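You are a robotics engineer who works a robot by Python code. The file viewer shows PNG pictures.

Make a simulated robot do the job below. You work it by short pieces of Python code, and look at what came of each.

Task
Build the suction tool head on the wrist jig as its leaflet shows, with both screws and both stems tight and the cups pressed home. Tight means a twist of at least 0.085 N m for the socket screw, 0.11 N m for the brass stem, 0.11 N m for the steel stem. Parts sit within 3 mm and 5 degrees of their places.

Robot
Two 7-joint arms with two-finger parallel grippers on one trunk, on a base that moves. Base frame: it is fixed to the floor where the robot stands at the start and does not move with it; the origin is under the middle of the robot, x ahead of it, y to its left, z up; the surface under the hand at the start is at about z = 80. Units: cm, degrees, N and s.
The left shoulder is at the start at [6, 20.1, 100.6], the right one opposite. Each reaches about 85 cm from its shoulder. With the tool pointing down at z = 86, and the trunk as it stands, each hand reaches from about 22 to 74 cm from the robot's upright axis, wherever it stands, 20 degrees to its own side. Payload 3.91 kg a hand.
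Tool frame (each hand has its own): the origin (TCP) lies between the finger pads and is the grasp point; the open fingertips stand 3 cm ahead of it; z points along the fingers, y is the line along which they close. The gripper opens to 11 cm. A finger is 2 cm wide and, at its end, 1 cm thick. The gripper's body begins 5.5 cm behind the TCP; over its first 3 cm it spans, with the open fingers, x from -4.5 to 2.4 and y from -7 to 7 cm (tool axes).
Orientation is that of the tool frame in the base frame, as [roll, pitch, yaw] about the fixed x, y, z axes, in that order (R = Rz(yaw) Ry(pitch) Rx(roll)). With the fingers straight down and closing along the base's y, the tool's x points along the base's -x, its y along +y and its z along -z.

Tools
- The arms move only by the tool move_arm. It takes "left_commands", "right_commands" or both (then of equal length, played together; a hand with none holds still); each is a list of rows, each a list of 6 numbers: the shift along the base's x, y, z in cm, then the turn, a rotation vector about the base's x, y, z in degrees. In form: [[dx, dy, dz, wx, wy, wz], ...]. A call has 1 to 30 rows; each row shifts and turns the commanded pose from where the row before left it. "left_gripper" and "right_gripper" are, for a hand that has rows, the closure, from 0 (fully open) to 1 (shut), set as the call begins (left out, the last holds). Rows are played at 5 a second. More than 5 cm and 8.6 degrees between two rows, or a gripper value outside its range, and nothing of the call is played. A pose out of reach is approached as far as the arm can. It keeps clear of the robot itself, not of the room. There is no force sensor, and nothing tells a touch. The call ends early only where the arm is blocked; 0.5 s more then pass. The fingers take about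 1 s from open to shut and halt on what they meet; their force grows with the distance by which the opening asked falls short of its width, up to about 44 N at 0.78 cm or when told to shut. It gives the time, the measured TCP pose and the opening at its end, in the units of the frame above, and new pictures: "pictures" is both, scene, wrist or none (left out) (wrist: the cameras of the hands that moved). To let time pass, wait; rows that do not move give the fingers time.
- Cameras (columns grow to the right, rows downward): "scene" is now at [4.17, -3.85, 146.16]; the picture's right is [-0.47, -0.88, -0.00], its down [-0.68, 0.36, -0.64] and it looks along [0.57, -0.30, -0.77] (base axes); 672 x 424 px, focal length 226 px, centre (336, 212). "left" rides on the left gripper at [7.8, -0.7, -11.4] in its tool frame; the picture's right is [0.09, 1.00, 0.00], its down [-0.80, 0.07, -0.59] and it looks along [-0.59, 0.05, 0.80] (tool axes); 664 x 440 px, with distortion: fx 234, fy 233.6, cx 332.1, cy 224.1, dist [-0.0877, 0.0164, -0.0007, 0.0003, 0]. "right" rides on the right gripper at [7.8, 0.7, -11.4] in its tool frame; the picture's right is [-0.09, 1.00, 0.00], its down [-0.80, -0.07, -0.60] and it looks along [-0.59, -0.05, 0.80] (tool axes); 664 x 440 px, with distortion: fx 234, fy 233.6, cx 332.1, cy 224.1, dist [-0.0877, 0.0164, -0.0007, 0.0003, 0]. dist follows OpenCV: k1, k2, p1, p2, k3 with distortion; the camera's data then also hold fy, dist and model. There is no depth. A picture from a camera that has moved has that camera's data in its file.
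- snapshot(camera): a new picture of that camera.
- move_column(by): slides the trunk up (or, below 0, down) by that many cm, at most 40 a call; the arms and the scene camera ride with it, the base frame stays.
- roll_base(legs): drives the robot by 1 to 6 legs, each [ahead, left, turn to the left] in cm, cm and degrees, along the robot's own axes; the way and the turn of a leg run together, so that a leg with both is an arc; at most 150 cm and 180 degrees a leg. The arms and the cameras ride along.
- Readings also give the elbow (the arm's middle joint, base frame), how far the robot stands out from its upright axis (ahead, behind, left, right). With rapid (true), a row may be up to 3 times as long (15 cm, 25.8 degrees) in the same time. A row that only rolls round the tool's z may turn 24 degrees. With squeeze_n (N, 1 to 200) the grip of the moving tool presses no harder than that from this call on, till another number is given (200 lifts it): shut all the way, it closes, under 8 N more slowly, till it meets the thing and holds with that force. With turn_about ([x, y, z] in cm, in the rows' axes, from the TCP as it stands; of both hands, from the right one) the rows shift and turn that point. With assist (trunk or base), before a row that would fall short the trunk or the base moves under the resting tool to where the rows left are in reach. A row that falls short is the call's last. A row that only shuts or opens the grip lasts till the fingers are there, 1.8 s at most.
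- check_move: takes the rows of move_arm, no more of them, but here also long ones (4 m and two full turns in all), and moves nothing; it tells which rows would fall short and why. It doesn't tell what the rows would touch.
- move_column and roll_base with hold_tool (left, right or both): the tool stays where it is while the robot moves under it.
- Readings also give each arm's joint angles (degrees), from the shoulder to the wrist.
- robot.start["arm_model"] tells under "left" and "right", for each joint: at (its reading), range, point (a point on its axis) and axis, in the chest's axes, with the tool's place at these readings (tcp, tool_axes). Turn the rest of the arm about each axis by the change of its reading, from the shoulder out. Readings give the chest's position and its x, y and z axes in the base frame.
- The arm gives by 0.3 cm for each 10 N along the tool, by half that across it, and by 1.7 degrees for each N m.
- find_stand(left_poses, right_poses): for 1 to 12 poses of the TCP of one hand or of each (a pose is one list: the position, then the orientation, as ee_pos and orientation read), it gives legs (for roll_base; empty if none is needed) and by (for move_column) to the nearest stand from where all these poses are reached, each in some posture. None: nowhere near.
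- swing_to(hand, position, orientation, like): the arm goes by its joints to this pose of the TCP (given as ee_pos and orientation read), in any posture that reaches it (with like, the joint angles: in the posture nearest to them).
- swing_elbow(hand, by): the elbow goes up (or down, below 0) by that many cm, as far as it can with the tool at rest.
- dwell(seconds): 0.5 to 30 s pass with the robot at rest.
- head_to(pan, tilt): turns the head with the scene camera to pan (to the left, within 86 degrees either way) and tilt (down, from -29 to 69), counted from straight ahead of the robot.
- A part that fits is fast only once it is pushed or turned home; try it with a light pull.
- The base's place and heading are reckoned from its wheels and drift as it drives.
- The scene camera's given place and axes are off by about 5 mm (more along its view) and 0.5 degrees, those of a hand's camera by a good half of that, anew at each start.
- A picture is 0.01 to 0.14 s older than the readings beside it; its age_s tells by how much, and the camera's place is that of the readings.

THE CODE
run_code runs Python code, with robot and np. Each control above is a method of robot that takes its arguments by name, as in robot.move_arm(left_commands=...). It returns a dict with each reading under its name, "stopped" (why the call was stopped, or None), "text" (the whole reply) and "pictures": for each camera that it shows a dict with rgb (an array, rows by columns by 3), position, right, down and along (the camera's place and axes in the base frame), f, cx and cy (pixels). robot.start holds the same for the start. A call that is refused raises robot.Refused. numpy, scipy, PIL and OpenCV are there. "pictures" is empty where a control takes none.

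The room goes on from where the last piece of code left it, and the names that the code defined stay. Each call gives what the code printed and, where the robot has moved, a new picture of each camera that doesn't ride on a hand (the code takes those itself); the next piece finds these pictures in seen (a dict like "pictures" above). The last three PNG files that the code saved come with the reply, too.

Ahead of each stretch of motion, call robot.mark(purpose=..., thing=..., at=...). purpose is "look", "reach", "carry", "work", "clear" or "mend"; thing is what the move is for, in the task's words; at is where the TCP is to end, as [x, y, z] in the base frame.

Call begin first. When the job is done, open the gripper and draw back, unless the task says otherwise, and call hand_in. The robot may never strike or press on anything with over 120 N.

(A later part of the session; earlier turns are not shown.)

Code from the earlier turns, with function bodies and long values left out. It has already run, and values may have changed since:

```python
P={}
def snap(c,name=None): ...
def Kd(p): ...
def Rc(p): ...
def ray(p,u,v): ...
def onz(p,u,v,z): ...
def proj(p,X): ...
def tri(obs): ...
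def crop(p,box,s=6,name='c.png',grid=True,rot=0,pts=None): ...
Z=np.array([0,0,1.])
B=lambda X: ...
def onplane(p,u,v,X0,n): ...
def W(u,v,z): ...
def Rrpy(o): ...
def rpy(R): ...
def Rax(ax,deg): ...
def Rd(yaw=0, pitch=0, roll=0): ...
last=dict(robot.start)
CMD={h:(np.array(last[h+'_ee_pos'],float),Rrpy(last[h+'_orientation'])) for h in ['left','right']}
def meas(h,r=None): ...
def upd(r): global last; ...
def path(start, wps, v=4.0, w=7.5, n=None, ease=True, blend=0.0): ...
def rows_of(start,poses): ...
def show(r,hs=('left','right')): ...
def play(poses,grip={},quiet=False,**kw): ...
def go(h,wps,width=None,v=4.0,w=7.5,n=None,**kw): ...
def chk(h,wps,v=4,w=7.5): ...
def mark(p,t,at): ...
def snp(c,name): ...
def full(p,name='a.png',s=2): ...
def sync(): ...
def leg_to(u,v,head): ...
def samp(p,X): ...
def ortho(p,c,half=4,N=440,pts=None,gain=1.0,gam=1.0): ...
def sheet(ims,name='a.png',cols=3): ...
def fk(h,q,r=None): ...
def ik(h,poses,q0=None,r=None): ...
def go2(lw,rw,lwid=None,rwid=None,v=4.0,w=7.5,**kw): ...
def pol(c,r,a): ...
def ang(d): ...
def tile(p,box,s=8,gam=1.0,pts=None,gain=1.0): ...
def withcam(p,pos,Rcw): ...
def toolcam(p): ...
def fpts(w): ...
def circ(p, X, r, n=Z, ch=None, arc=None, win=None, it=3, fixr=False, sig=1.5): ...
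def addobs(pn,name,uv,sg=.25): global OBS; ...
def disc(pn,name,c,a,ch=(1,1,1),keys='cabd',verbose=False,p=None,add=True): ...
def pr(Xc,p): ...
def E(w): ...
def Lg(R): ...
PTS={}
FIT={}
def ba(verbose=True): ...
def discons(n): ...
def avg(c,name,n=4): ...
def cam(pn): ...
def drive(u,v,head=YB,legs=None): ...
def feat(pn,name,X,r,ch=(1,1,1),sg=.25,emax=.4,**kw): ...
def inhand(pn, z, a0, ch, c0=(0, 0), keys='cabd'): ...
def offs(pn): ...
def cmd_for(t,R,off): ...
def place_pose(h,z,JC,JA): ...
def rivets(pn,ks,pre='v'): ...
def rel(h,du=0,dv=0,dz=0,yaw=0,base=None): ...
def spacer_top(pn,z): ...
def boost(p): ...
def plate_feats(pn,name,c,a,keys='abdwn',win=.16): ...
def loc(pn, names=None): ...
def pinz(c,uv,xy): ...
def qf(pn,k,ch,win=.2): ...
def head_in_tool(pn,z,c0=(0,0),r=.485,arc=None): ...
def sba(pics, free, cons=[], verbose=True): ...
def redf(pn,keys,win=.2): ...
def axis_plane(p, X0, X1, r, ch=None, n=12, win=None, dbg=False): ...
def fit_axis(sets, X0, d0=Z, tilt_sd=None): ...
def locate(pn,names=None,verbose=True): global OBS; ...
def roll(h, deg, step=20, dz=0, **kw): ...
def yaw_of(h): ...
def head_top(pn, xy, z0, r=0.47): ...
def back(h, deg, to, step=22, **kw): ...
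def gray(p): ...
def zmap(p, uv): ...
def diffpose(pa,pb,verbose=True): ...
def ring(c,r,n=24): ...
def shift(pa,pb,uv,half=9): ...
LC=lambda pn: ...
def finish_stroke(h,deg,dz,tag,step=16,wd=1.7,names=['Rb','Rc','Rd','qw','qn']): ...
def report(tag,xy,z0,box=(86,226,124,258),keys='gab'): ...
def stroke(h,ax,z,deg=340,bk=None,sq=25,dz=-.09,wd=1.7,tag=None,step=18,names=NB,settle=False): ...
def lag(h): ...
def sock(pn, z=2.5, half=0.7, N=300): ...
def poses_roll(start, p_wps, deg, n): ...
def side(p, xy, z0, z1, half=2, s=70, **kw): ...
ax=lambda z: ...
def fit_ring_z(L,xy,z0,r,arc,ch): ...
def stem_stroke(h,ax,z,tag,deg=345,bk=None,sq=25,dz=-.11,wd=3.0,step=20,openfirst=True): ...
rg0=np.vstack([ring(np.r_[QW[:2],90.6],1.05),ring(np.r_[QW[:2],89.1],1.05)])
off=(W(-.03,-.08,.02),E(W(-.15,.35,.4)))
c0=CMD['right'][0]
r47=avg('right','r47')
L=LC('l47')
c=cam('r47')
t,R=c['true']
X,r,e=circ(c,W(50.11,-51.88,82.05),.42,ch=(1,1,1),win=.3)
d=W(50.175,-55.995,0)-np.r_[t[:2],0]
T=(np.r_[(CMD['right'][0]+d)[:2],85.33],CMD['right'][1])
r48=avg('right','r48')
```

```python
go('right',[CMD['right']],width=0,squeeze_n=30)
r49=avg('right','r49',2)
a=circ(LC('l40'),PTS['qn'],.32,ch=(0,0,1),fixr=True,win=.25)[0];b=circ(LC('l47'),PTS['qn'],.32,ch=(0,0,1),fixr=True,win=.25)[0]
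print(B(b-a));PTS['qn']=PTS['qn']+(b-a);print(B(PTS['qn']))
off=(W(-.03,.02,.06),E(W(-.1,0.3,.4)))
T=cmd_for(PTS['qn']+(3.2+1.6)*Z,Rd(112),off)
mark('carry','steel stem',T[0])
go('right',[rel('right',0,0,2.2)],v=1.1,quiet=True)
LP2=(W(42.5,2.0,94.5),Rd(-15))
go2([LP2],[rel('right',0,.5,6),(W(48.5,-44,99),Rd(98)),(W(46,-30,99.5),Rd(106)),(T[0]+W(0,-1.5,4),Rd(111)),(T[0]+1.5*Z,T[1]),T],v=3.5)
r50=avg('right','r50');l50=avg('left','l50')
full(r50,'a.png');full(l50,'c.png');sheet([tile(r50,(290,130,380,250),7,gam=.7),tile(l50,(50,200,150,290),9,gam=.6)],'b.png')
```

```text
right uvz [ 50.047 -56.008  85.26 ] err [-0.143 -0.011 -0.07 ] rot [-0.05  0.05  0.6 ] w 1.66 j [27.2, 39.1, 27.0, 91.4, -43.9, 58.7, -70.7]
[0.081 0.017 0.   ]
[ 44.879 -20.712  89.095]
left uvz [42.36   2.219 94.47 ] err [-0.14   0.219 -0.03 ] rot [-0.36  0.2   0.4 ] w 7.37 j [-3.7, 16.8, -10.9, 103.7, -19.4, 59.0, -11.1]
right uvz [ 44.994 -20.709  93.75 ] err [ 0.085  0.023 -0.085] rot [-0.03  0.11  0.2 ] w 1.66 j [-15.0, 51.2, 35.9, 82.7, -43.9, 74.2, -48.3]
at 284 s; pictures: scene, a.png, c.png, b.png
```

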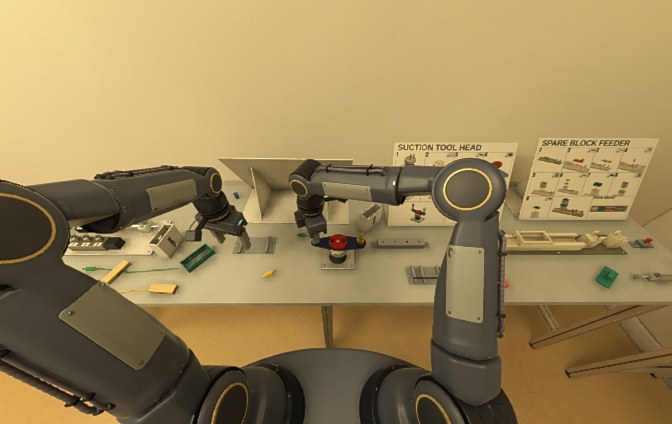

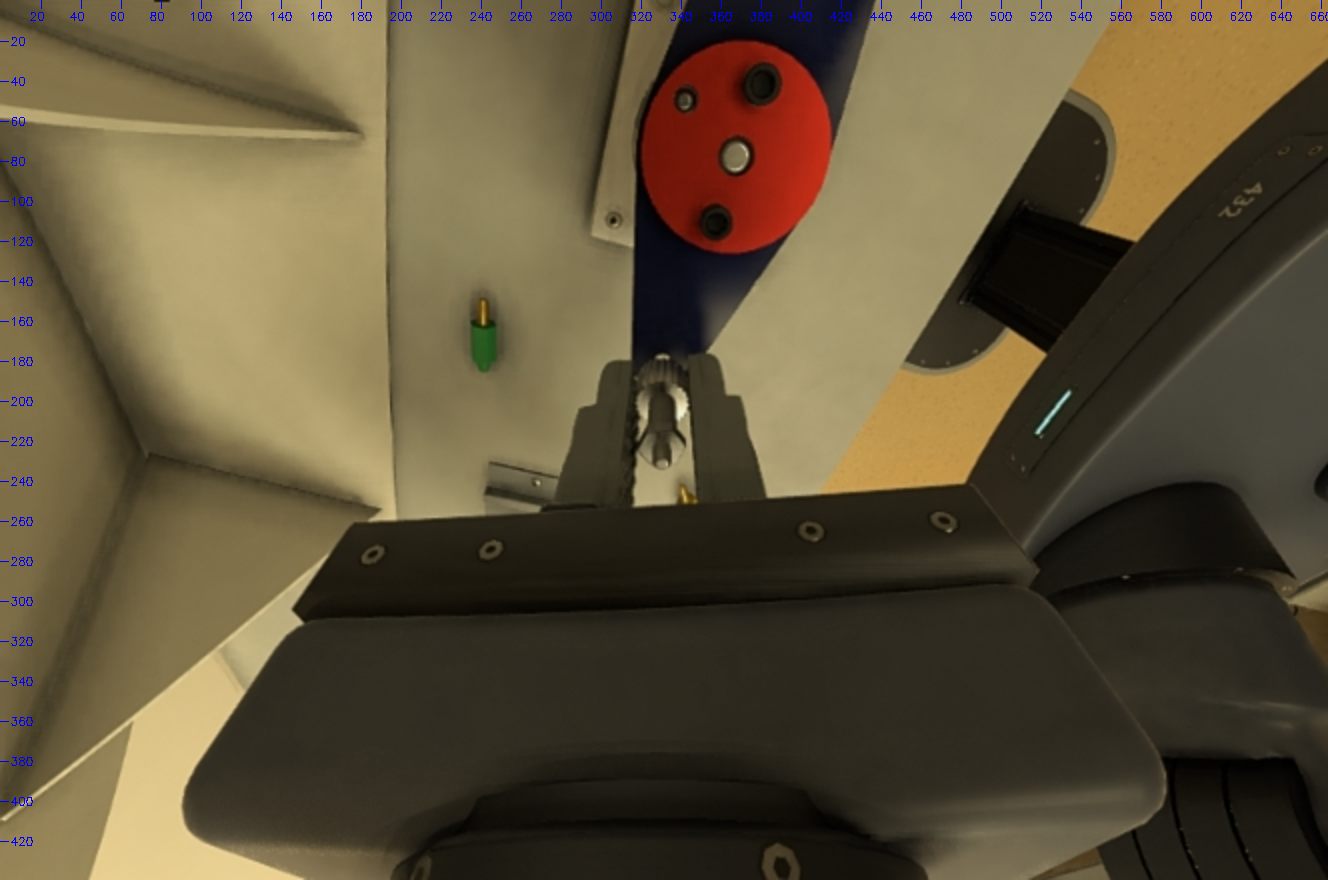

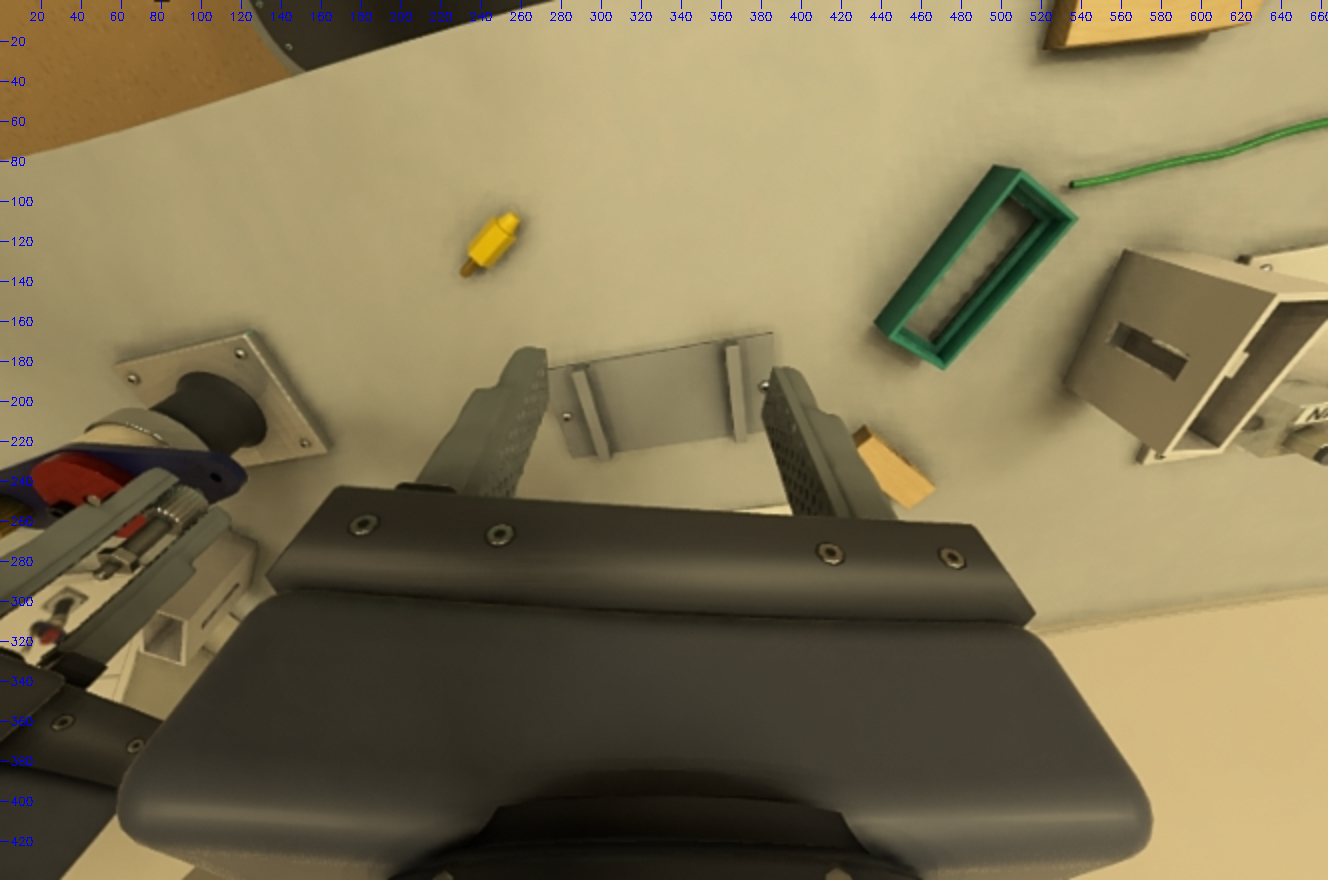

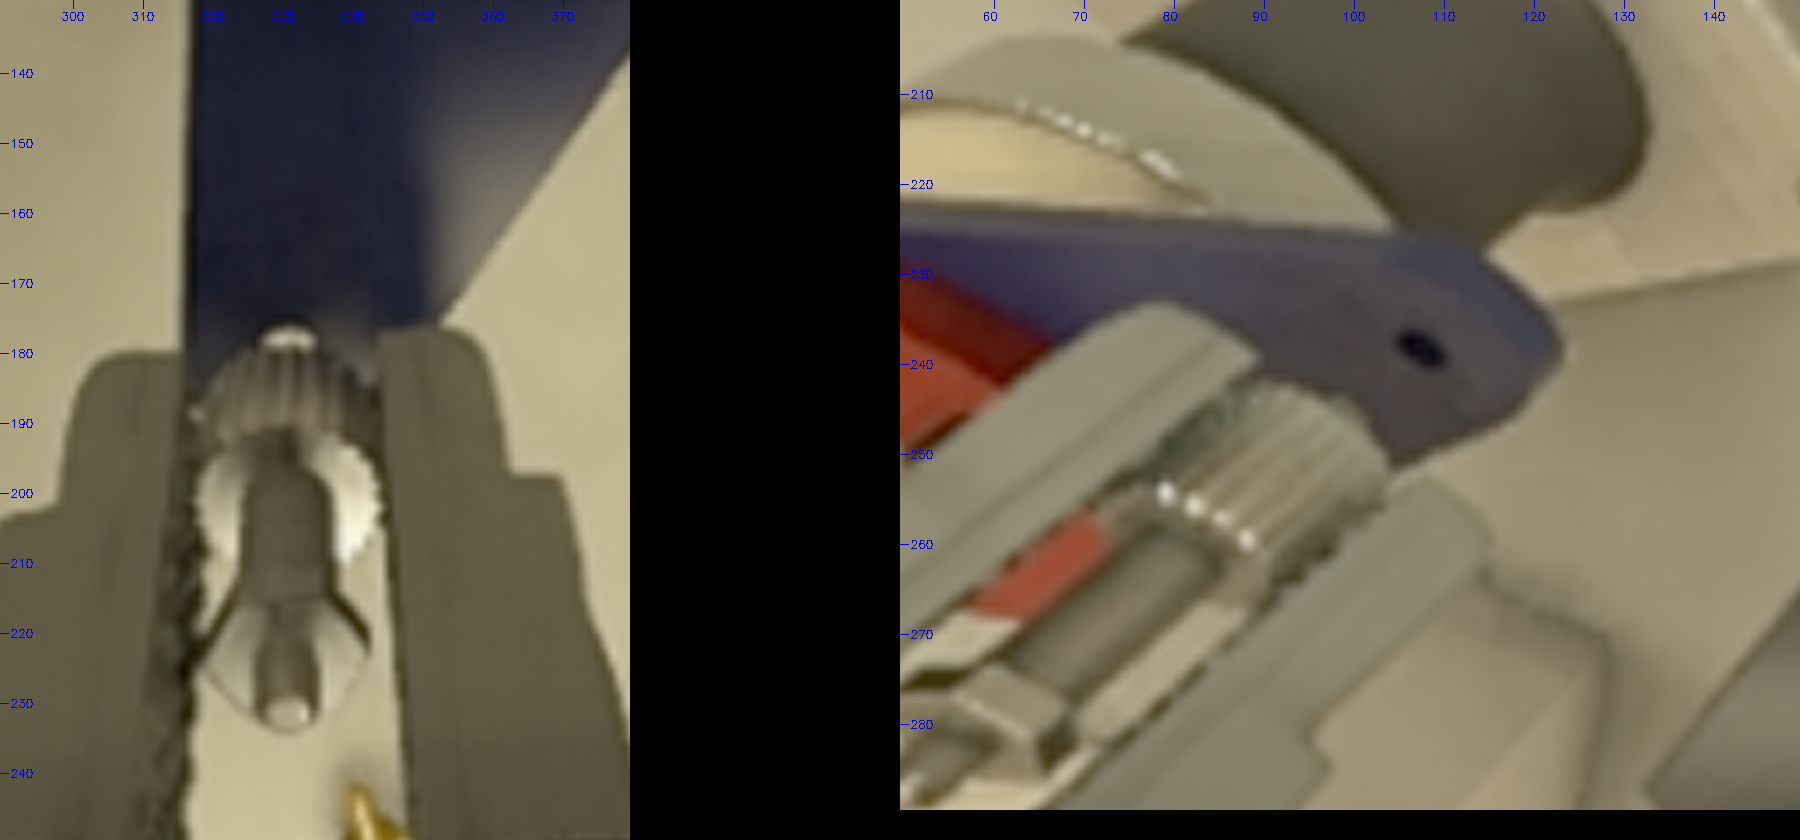

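```python
rivets('l50','134');loc('l50');qf('l50','n',(0,0,1),win=.25);L=loc('l50')
c=locate('r50',['Rc','Rd','v1'])
X,r,e=circ(c,PTS['qn'],.32,ch=(-1,-1,0),arc=[(-25,70)],fixr=True,win=.2);print('hole arc',B(X-PTS['qn']),e);addobs('r50','qn',proj(c,X)[0],.3)
c=loc('r50');t,R=c['true'];print(B(t),B(offs('r50')[0]),B(Lg(offs('r50')[1])))
X,r,e=circ(c,PTS['qn'],.32,ch=(-1,-1,0),arc=[(-25,70)],fixr=True,win=.2);print('hole arc',B(X-PTS['qn']),e)
print('left: hole',B(circ(L,PTS['qn'],.32,ch=(0,0,1),fixr=True,win=.25)[0]-PTS['qn']))
X1=t+R@np.array([0.0,0,1.68]);print('collar top (on the tool axis)',B(X1-PTS['qn']))
rg=np.vstack([ring(X1,.85),ring(X1-1.5*Z,.85),ring(X1-1.9*Z,.29,10),[X1+3.2*Z]])
sheet([tile(c,(300,160,360,240),10,gam=.7,pts=proj(c,np.vstack([ring(X1,.85),ring(PTS['qn'],.32,10),[X1+3.2*Z]]))),tile(L,(50,228,120,290),13,gam=.6,pts=proj(L,np.vstack([rg,ring(PTS['qn'],.32,10)])))],'b.png')
LC=lambda pn: withcam(P[pn],FIT['l50']['position'],Rc(FIT['l50']).T)
```

```text
l50 v1 [ 48.155 -23.488  80.89 ] r 0.39 e 0.28 
  l50 v3 [ 41.35  -23.523  80.891] r 0.39 e 0.29 
  l50 v4 [ 41.417 -32.25   80.89 ] r 0.39 e 0.35 
  l50 qn [ 44.867 -20.727  89.095] r 0.32 e 0.29 
r50 ['Rc', 'Rd', 'v1'] rms 0.21 true [ 44.886 -20.743  93.781] -cmd [-0.022 -0.011 -0.054] [-0.105  0.142  0.081]
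hole arc [ 0.031 -0.042  0.   ] 0.202249477263238
[ 44.884 -20.742  93.826] [-0.025 -0.01  -0.009] [-0.119  0.147  0.111]
hole arc [ 0.026 -0.02   0.   ] 0.21361573847766366
left: hole [-0.008 -0.002  0.   ]
collar top (on the tool axis) [ 0.01  -0.03   3.051]
at 284 s; pictures: b.png
```

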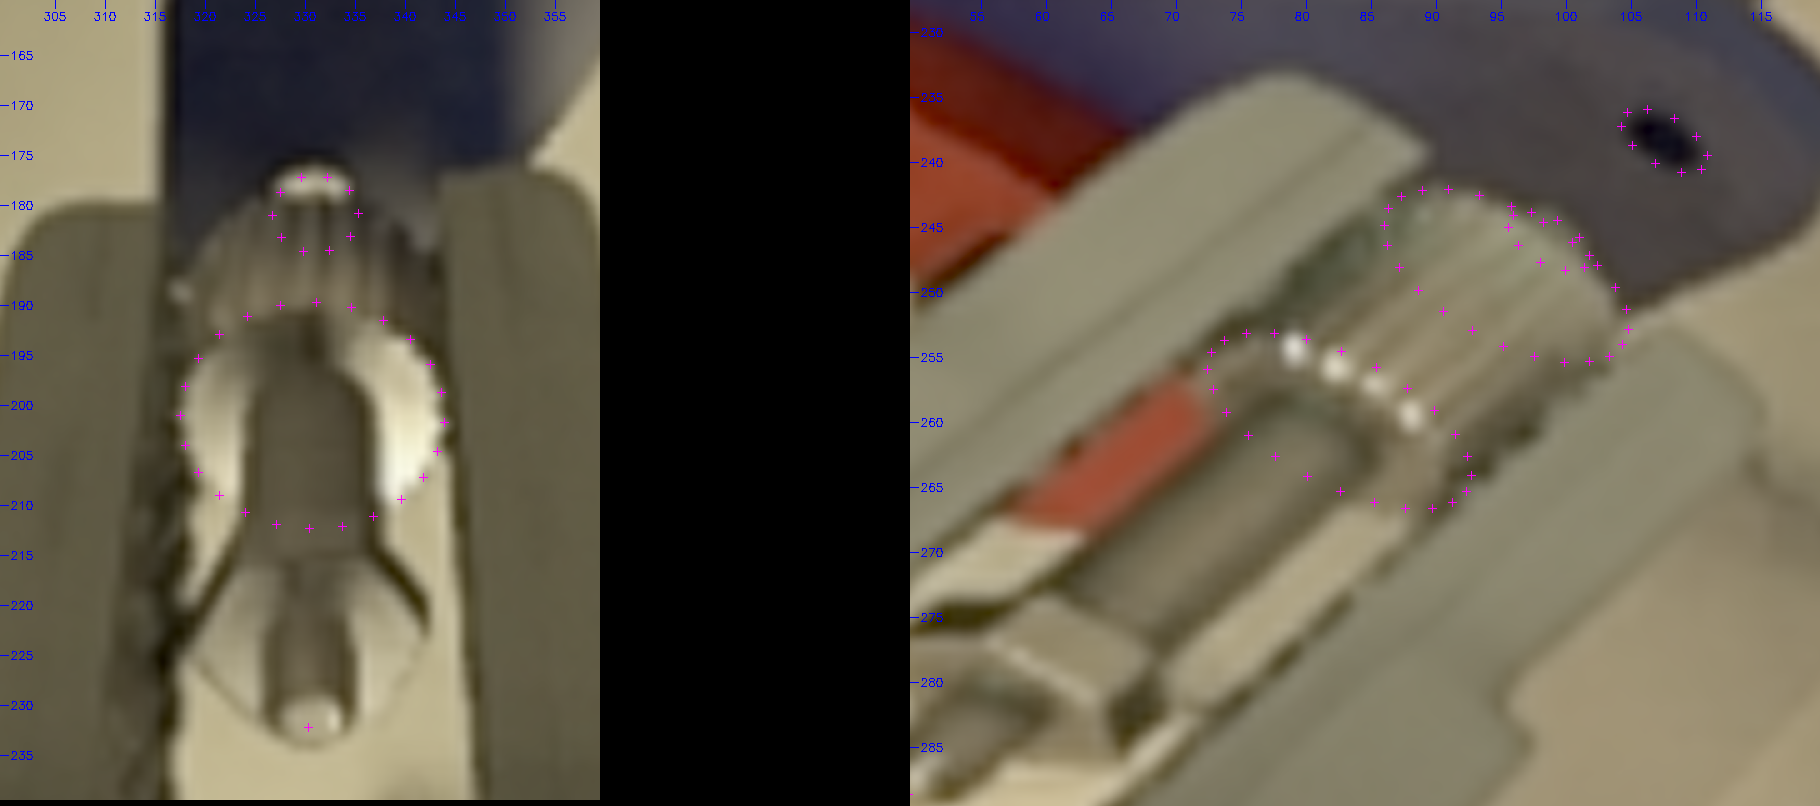

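```python
mark('carry','steel stem',rel('right',0,.01,-1.35)[0])
go('right',[rel('right',0,.01,-1.35)],v=.3)
r51=avg('right','r51',3);l51=avg('left','l51',3)
d=shift('r50','r51',(331,215),10);print('in hand',d)
QN=PTS['qn'];rgN=lambda g:np.vstack([ring(np.r_[QN[:2],90.6+g],.85),ring(np.r_[QN[:2],89.1+g],.85)])
if np.abs(d[:2]).max()<1.2:
    mark('work','steel stem',CMD['right'][0])
    roll('right',227,14,dz=-.03,quiet=True);print(lag('right'),last['stopped'])
    r52=avg('right','r52');l52=avg('left','l52')
    go('right',[rel('right',0,0,.35)],n=2,quiet=True);print(lag('right'))
    r53=avg('right','r53');l53=avg('left','l53')
    diffpose('r52','r53');print('in hand',shift('r52','r53',(331,215),10))
    sheet([tile(LC(k),(65,220,125,275),9,gam=.6,pts=proj(L,rgN(.4))) for k in('l51','l52','l53')],'b.png')
```

```text
right uvz [ 44.959 -20.756  92.54 ] err [ 0.05  -0.034  0.055] rot [0.01 0.02 0.2 ] w 1.65 j [-14.8, 52.1, 35.3, 83.6, -44.6, 72.6, -47.9]
in hand [0.18  1.477 0.985]
at 286 s; pictures: scene
```

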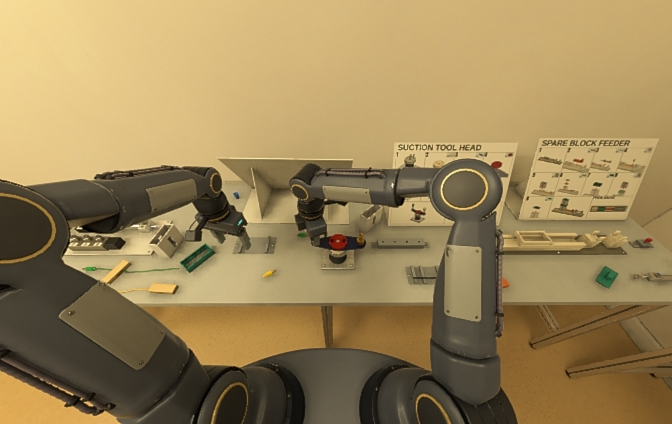

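```python
c=locate('r51',['Rc','Rd','v1'])
for q,hf in (((331,231),5),((331,222),8),((331,200),10),((331,188),8)): print(q,shift('r50','r51',q,hf))
sheet([tile(r50,(305,165,357,242),10,gam=.7),tile(r51,(305,165,357,242),10,gam=.7),tile(LC('l51'),(60,220,125,285),12,gam=.6,pts=proj(L,np.vstack([rgN(.4),[np.r_[QN[:2],89.5+1.5+3.2]]])))],'b.png')
```

```text
r51 ['Rc', 'Rd'] rms 0.30 true [ 44.909 -20.756  92.609] -cmd [ 0.    -0.034  0.124] [-0.09   0.114  0.115]
(331, 231) [-0.01   1.068  0.97 ]
(331, 222) [-0.003  0.996  0.978]
(331, 200) [0.084 1.046 0.989]
(331, 188) [0.243 1.807 0.92 ]
at 286 s; pictures: none, as the robot has not moved
```

```python
import os
sheet([tile(r50,(305,165,357,242),10,gam=.7),tile(r51,(305,165,357,242),10,gam=.7),tile(LC('l51'),(60,220,125,285),12,gam=.6,pts=proj(L,np.vstack([rgN(.4),[np.r_[QN[:2],89.5+1.5+3.2]]])))],'d.png')
print(os.listdir('.'))
```

```text
['now.json', '.link', 'left0.png', '.new', 'a.png', '.mark', 'c.png', '.shown', 'd.png', 'right0.png', 'scene0.png', 'printed.txt', 'pics', 'b.png']
at 286 s; pictures: none, as the robot has not moved
```

View /workdir/runs/start0/d.png

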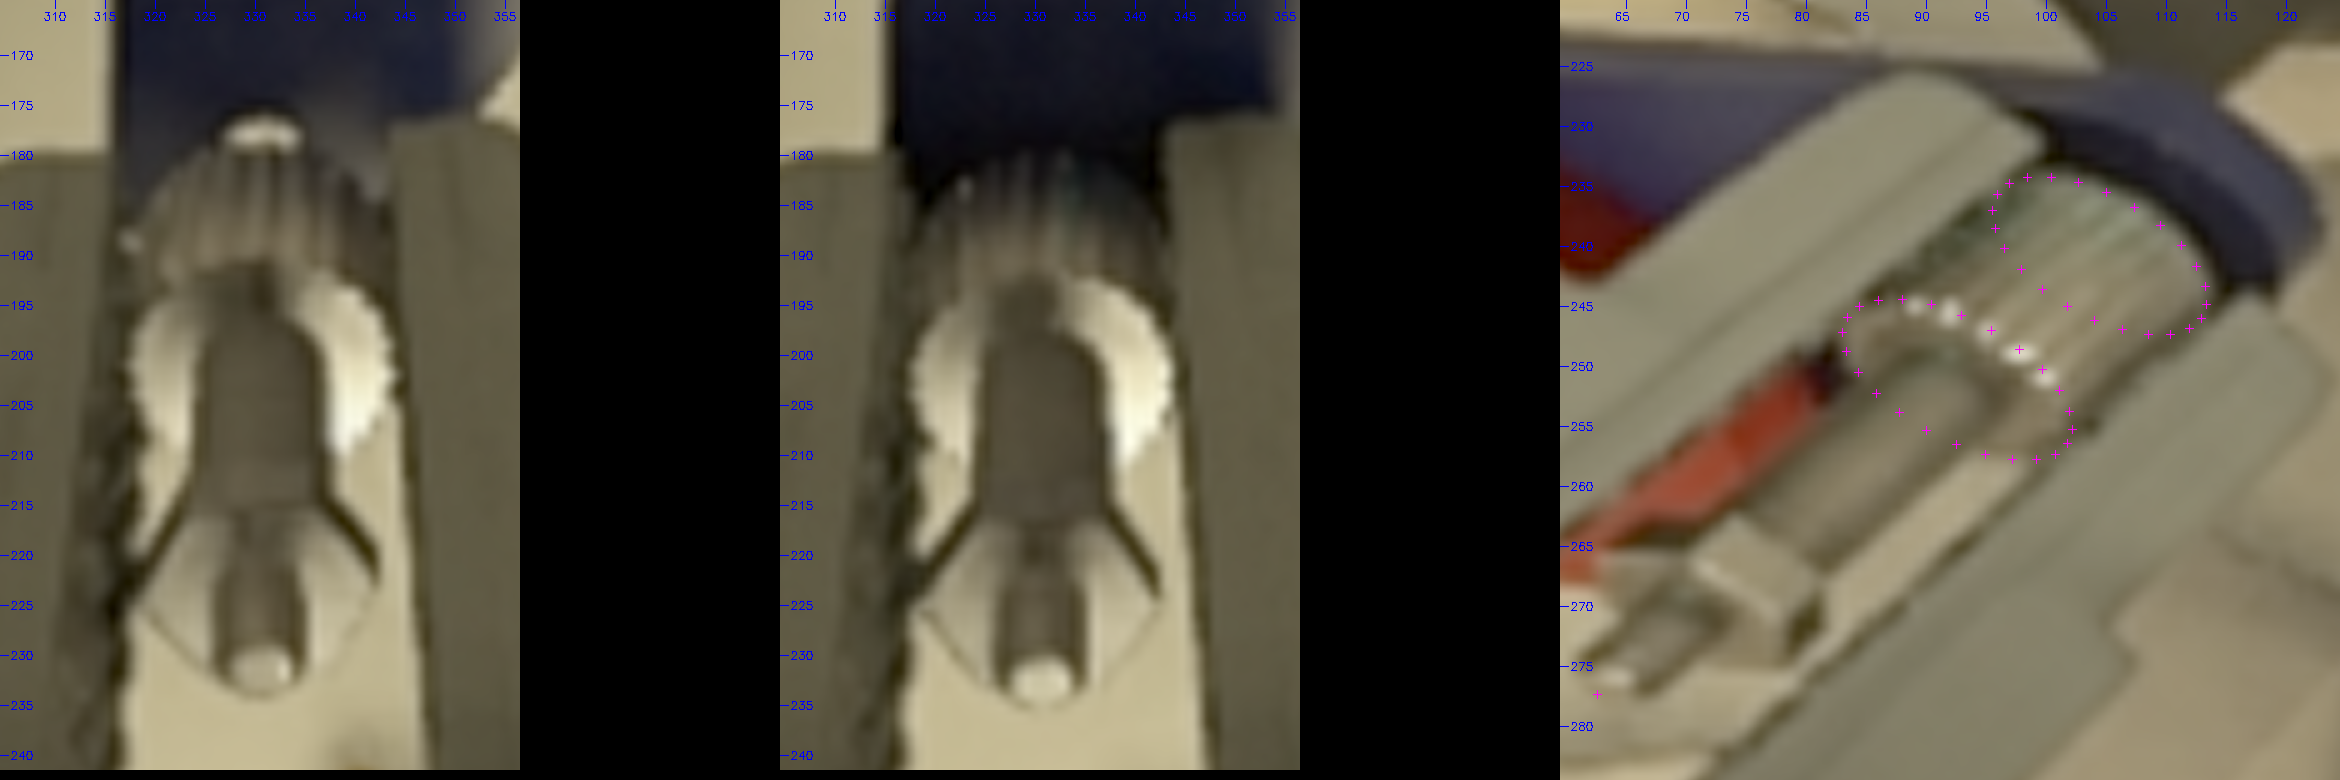

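```python
mark('work','steel stem',CMD['right'][0])
roll('right',227,14,dz=-.06,quiet=True);print(lag('right'),last['stopped'])
r52=avg('right','r52');l52=avg('left','l52')
go('right',[rel('right',0,0,.33)],n=2,quiet=True);print(lag('right'))
r53=avg('right','r53');l53=avg('left','l53')
diffpose('r52','r53');print('in hand',shift('r52','r53',(331,215),10),last['right_joint angles'])
sheet([tile(LC(k),(65,220,125,275),9,gam=.6,pts=proj(L,rgN(.4))) for k in('l51','l52','l53')],'b.png')
```

```text
yaw -115 lag read 0.70 joints 0.69 w 1.67 dz 0.11 None
yaw -115 lag read 0.60 joints 0.59 w 1.67 dz -0.21
r52 -> r53 24 med 0.06 shift [-0.002  0.008  0.006] turn [-0.007  0.036 -0.171]
in hand [ 0.018 -0.056  0.996] [-45.6, 47.5, -14.3, 83.8, -6.7, 60.8, 153.3]
at 290 s; pictures: scene, b.png
```

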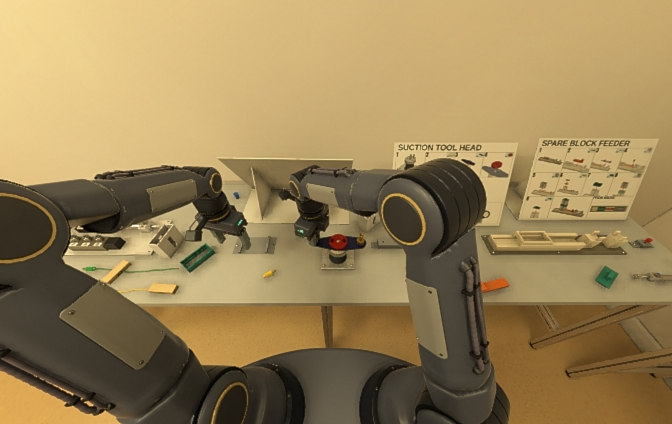

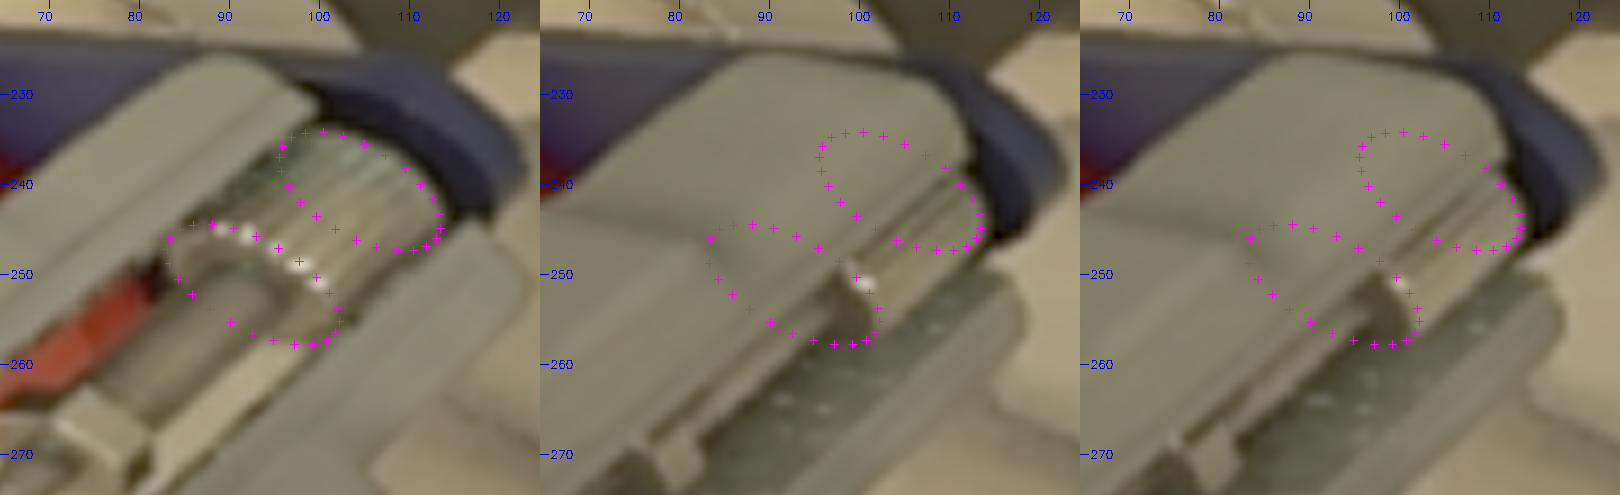

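```python
AXN=W(44.91,-20.71,0)
stem_stroke('right',AXN,92.6,'N2',deg=342,wd=2.6,dz=-.1,sq=28)
stem_stroke('right',AXN,92.52,'N3',deg=342,wd=2.6,dz=-.1,sq=28)
stem_stroke('right',AXN,92.46,'N4',deg=342,wd=2.6,dz=-.09,sq=28)
sheet([tile(LC(k),(70,220,125,270),7,gam=.6,pts=proj(L,rgN(0))) for k in('l52','N2oa','N3oa','N4oa')]+[tile(P[k],(305,175,357,242),6,gam=.6) for k in ('N3g','N3a','N4g','N4a')],'b.png',cols=4)
```

```text
N2 yaw -133 lag read 0.60 joints 0.59 w 1.66 dz 0.05
N2 yaw -115 lag read 0.30 joints 0.24 w 1.66 dz -0.01 None
N3 yaw -133 lag read 0.50 joints 0.44 w 1.65 dz -0.03
N3 yaw -115 lag read 0.30 joints 0.36 w 1.65 dz -0.11 None
N4 yaw -133 lag read 0.50 joints 0.49 w 1.67 dz -0.16
N4 yaw -115 lag read 0.60 joints 0.53 w 1.67 dz -0.16 None
at 319 s; pictures: scene, b.png
```

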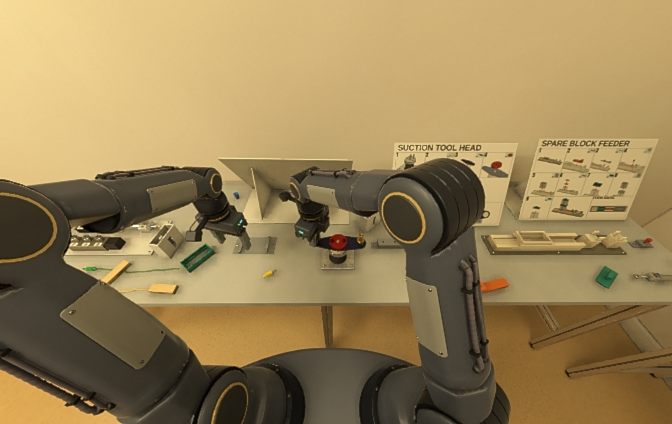

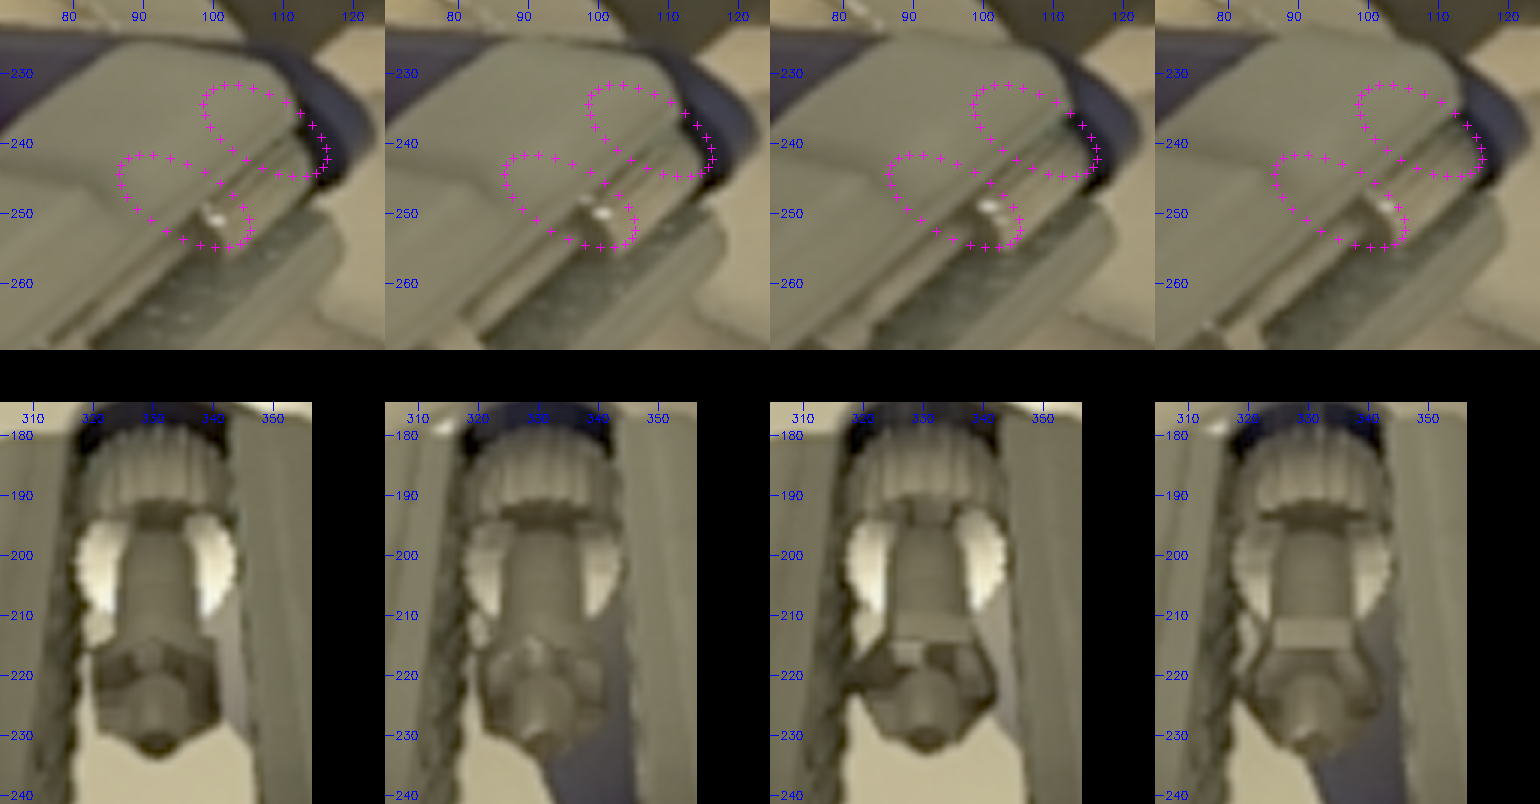

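```python
stem_stroke('right',AXN,92.42,'N5',deg=312,bk=342,wd=2.6,dz=-.06,sq=28,step=17)
roll('right',30,15,quiet=True);print(lag('right'));avg('right','N5b',3);avg('left','N5ob',3)
sheet([tile(LC(k),(70,220,125,270),7,gam=.6,pts=proj(L,rgN(0))) for k in('N4oa','N5oa','N5ob')]+[tile(P[k],(305,175,357,242),6,gam=.6) for k in ('N4a','N5g','N5a','N5b')],'b.png',cols=4)
```

```text
N5 yaw -133 lag read 0.40 joints 0.49 w 1.65 dz -0.18
N5 yaw -85 lag read 0.60 joints 0.64 w 1.65 dz 0.08 None
yaw -115 lag read 0.80 joints 0.76 w 1.63 dz -0.02
at 330 s; pictures: scene, b.png
```

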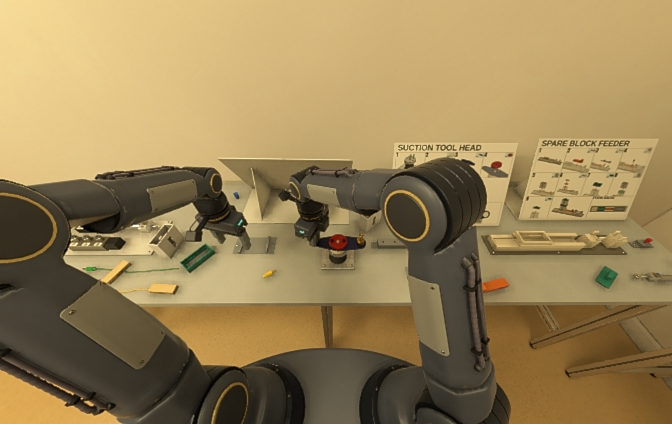

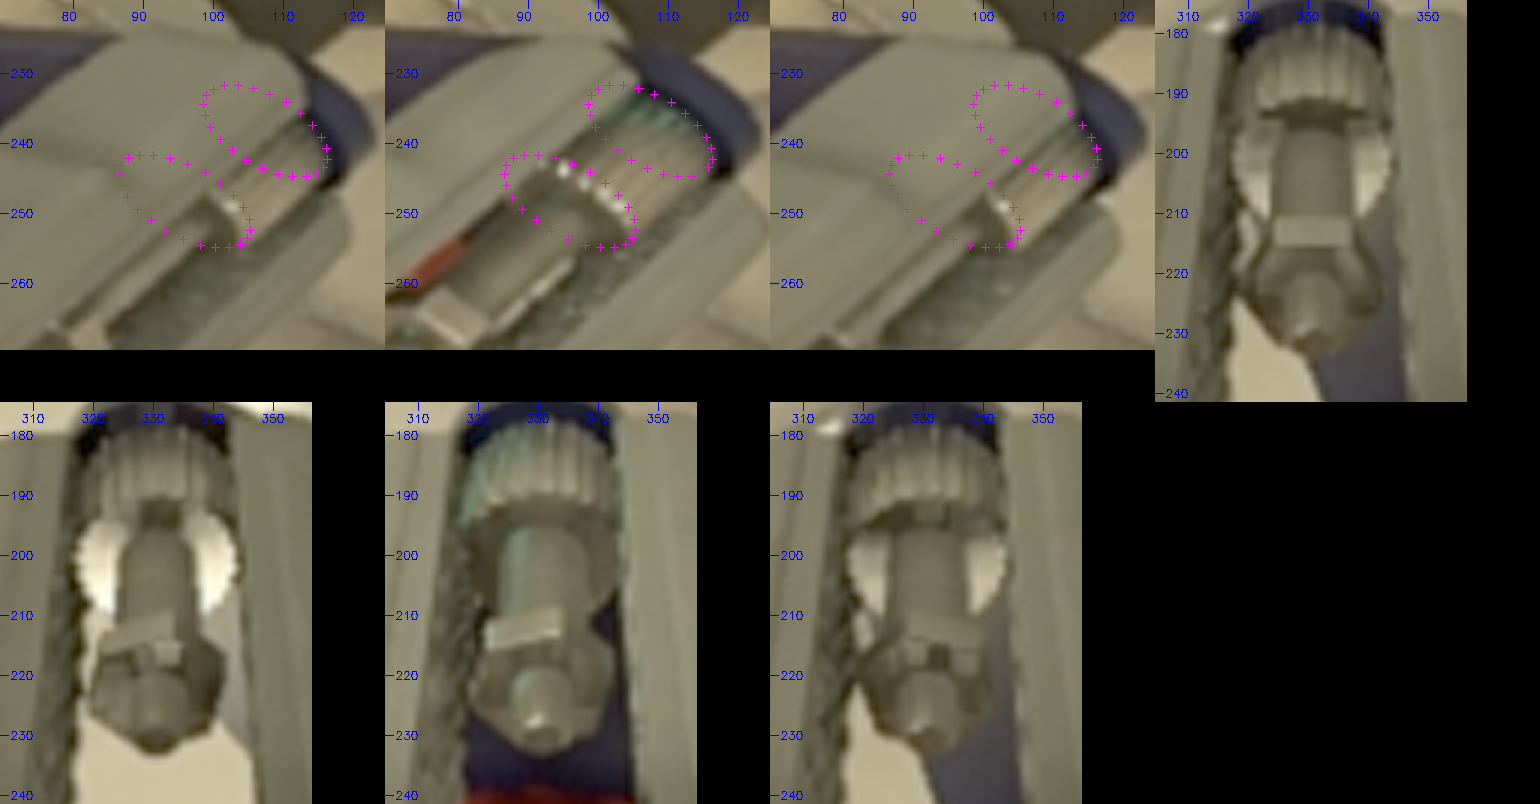

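```python
l4f,r4f,l3f=FIT['l4'],FIT['r4'],FIT['l3']
sheet([tile(l4f,(25,135,80,175),10,gain=1.5,gam=.8),tile(r4f,(318,220,360,255),11,gain=1.5,gam=.8),tile(l3f,(228,214,260,242),14,gain=1.5,gam=.8),tile(avg('scene','s53'),(215,150,275,230),6)],cols=2)
sheet([tile(FIT['r28'],(560,335,664,385),12,gam=.8),tile(P['s53'],(590,225,672,300),10)],'b.png',cols=1)
```

```text
at 330 s; pictures: a.png, b.png
```

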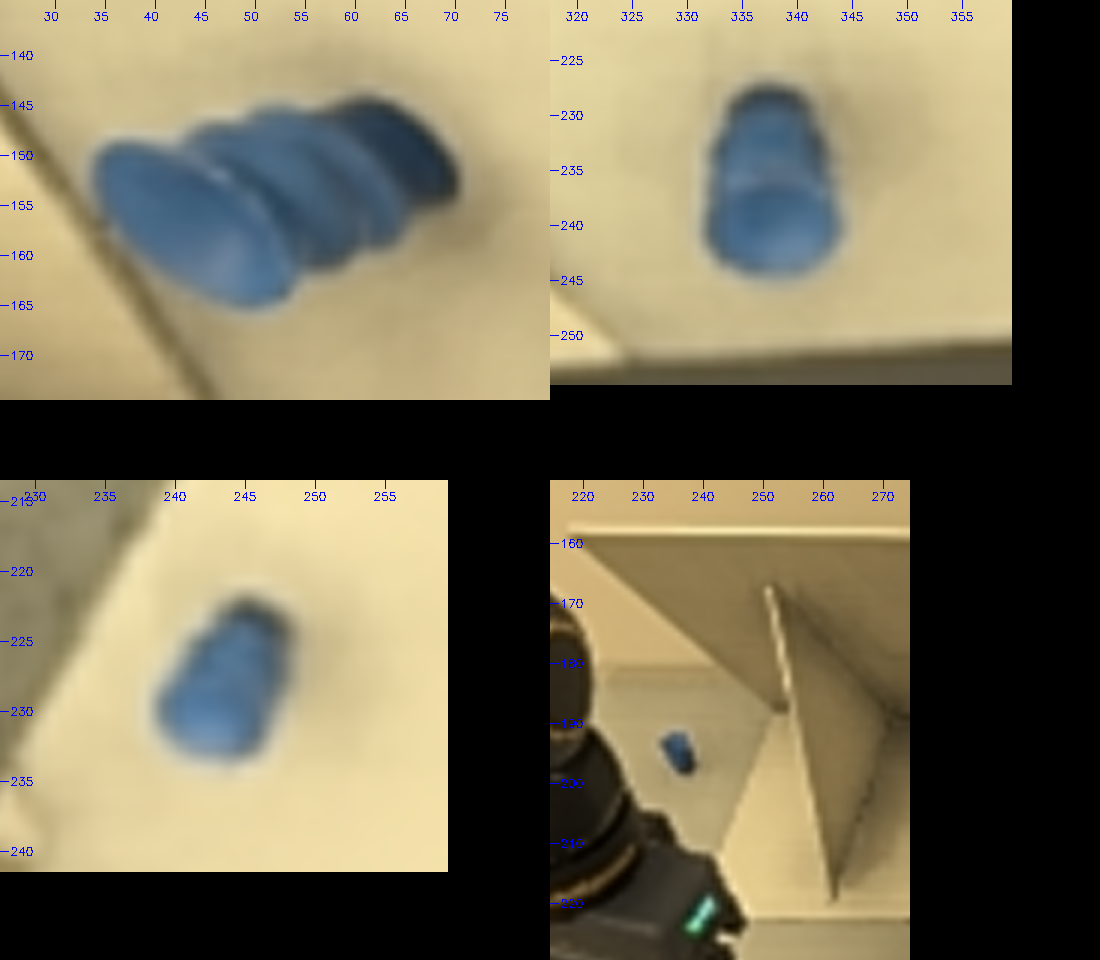

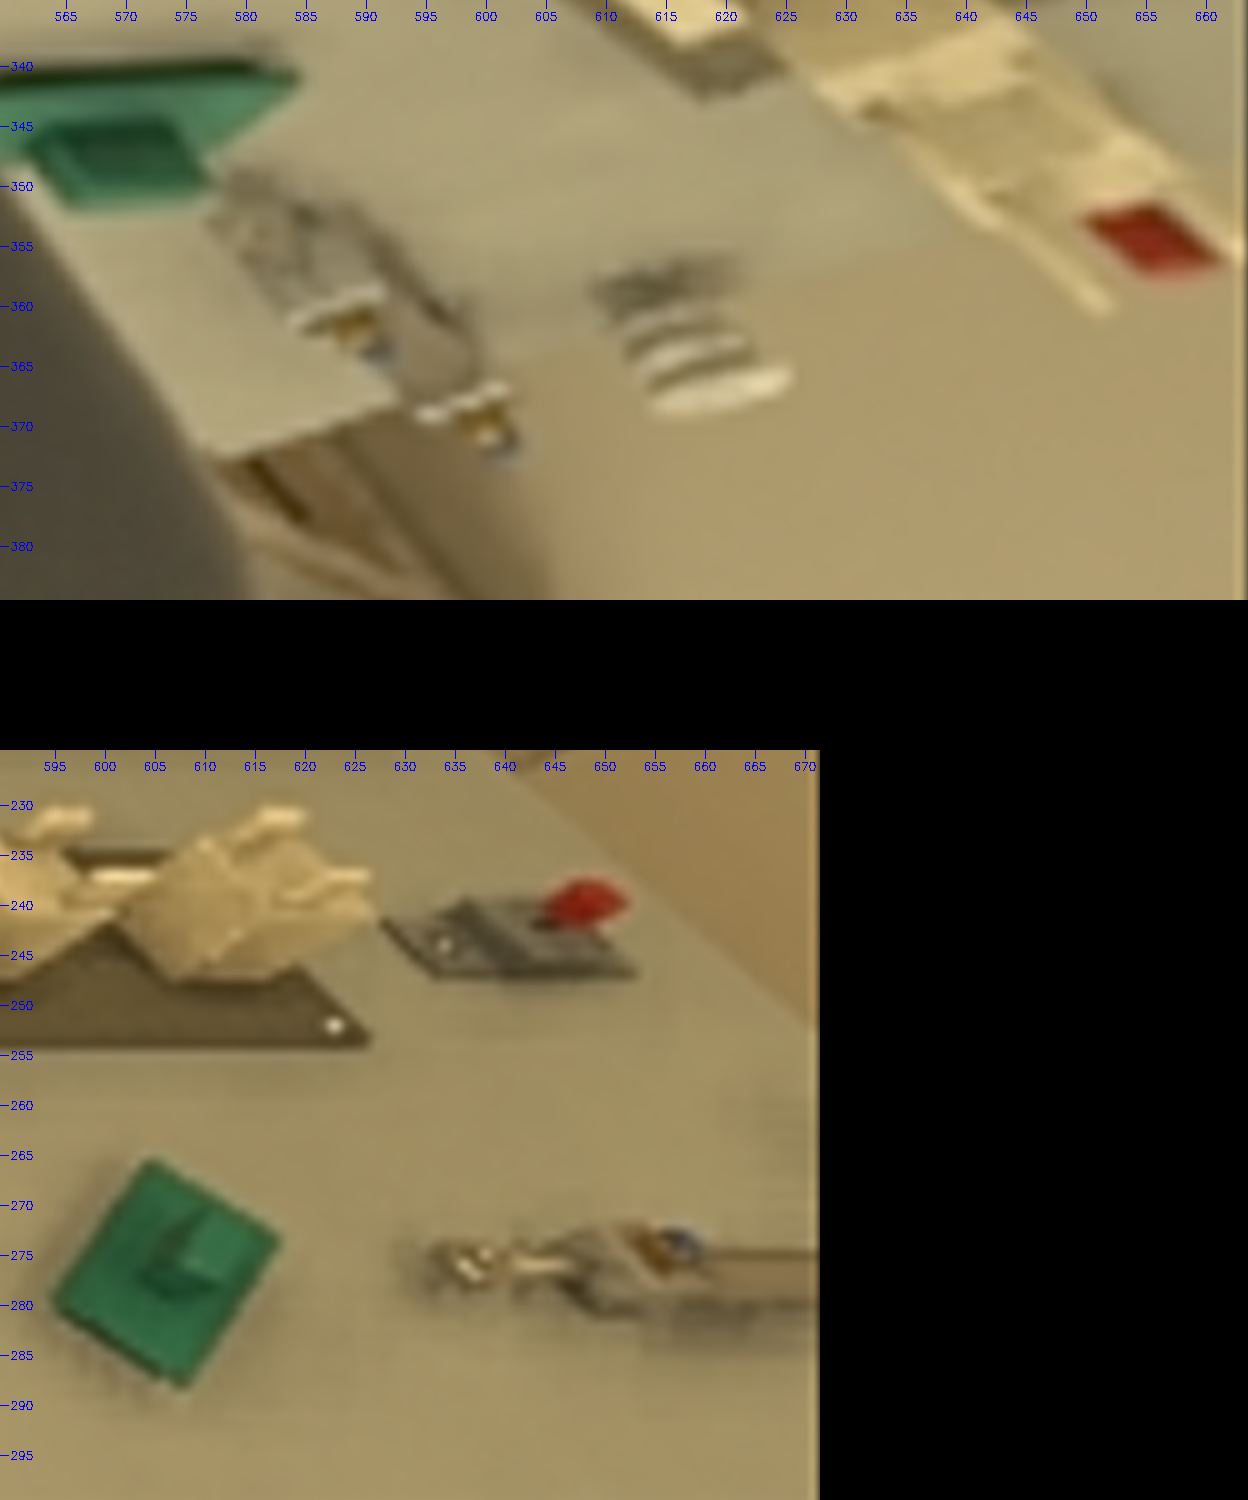

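```python
X,e=tri([(l4f,44,157.2),(r4f,337.7,240.4),(l3f,242.6,230.6)]);print('blue top',B(X),e);BC=X
print(circ(l4f,BC,.9,ch=(1,0,-1),arc=[(-140,60)])[1:],B(onz(l4f,64.5,150,80)))
print('white',B(onz(FIT['r28'],615,359,80)),tri([(FIT['r28'],619.7,367.2),(P['s2'],400,167.5)]))
X,e=tri([(FIT['r28'],619.7,367.2),(P['s2'],400,167.5)]);print(B(X))
s=P['s53'];print('blue now',B(onz(s,236.8,197.5,80)),'stand TL',B(onz(s,217.7,158.5,106)),'BL',B(onz(s,252,187.5,80.3)),B(onz(cam('l16'),637,148,80.3)))
print('stand from l10',B(onz(cam('l10'),550,45,80.3)),B(onz(cam('l10'),636,128,80.3)))
sheet([side(l4f,BC,79,85,s=100,gain=1.5),side(r4f,BC,79,85,s=100,gain=1.5)])
def body_pts(w=3.0):
    # corner points of the gripper, camera and wrist in the tool frame
    Q=[[x,y,z] for x in(-4.5,2.6) for y in(-7.3,7.3) for z in(-5.5,-8.5,-12.5)]
    Q+=[[5.2*np.cos(a),5.2*np.sin(a),z] for a in np.arange(0,6.28,.5) for z in(-14,-18,-21,-25)]
    Q+=[[x,y,z] for x in(6.5,10.5) for y in(-2.5,2.5) for z in(-9.5,-15)]
    Q+=[[x,y*(w/2+1),3] for x in(-1,1) for y in(-1,1)]
    return np.array(Q,float)
def stand_dist(Q):
    b=np.array([B(q) for q in Q]);a0=np.array([78.,80]);a1=np.array([63.3,106.2]);d=a1-a0
    t=np.clip(((b[:,[0,2]]-a0)@d)/(d@d),0,1);duz=np.linalg.norm(b[:,[0,2]]-a0-t[:,None]*d,axis=1)
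    return np.sqrt(duz**2+np.maximum(b[:,1]-10.6,0)**2)
for yaw,pit in [(-45,25),(-45,35),(-60,30),(-35,35),(-50,40)]:
    R=Rd(yaw,pit);t=W(B(BC)[0],B(BC)[1],81.6)-R@[0,0,2.0]
    Q=t+body_pts()@R.T;b=np.array([B(q) for q in Q])
    q=ik('left',path(CMD['left'],[(W(60,18,98),R),(t,R)]));pts=fk('left',q)[2]
    arm=np.linspace(pts[3],pts[5],20)
    print(yaw,pit,'stand %.1f  min v %.1f max u %.1f min z %.2f'%(stand_dist(Q).min(),b[:,1].min(),b[:,0].max(),b[:,2].min()),'forearm axis to stand %.1f'%stand_dist(arm).min(),np.round(q),B(pts[3]),np.linalg.norm(fk('left',q)[0]-t).round(2))
```

```text
blue top [73.445 14.413 82.405] [array([-0.1,  0.2]), array([-0. , -0.1]), array([-0., -0.])]
(np.float64(1.1227943868664403), np.float64(0.38236272702522783)) [73.351 14.698 80.   ]
white [  42.606 -142.256   80.   ] (array([ -13.199, -141.948,   83.399]), [array([-0.8, -0.4]), array([-0.1, -0.2])])
[  42.365 -136.12    83.399]
blue now [72.774 14.831 80.   ] stand TL [ 63.252   9.402 106.   ] BL [78.667  9.836 80.3  ] [79.115  6.184 80.3  ]
stand from l10 [59.748  9.588 80.3  ] [78.643  9.349 80.3  ]
-45 25 stand 1.6  min v 8.6 max u 79.2 min z 80.27 forearm axis to stand 9.0 [ 23.  81.   3.  -0.   2.  81. -71.] [ 36.639   7.514 101.212] 1.25
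-45 35 stand 3.7  min v 9.7 max u 78.2 min z 80.21 forearm axis to stand 12.2 [ 26.  81.   5.   0.  10.  79. -75.] [ 35.933   8.998 100.245] 0.47
-60 30 stand 4.0  min v 10.6 max u 79.8 min z 80.23 forearm axis to stand 11.1 [ 25.  81.   6.  -0.   6.  85. -86.] [ 36.166   8.533 100.751] 2.79
-35 35 stand 3.0  min v 8.8 max u 77.1 min z 80.21 forearm axis to stand 11.5 [ 26.  70.   4.  24.  11.  62. -68.] [ 34.48   10.552 106.423] 0.0
-50 40 stand 4.3  min v 10.8 max u 78.2 min z 80.19 forearm axis to stand 14.1 [ 28.  82.   7.  -0.  14.  80. -82.] [35.499  9.797 99.622] 1.01
at 330 s; pictures: a.png
```

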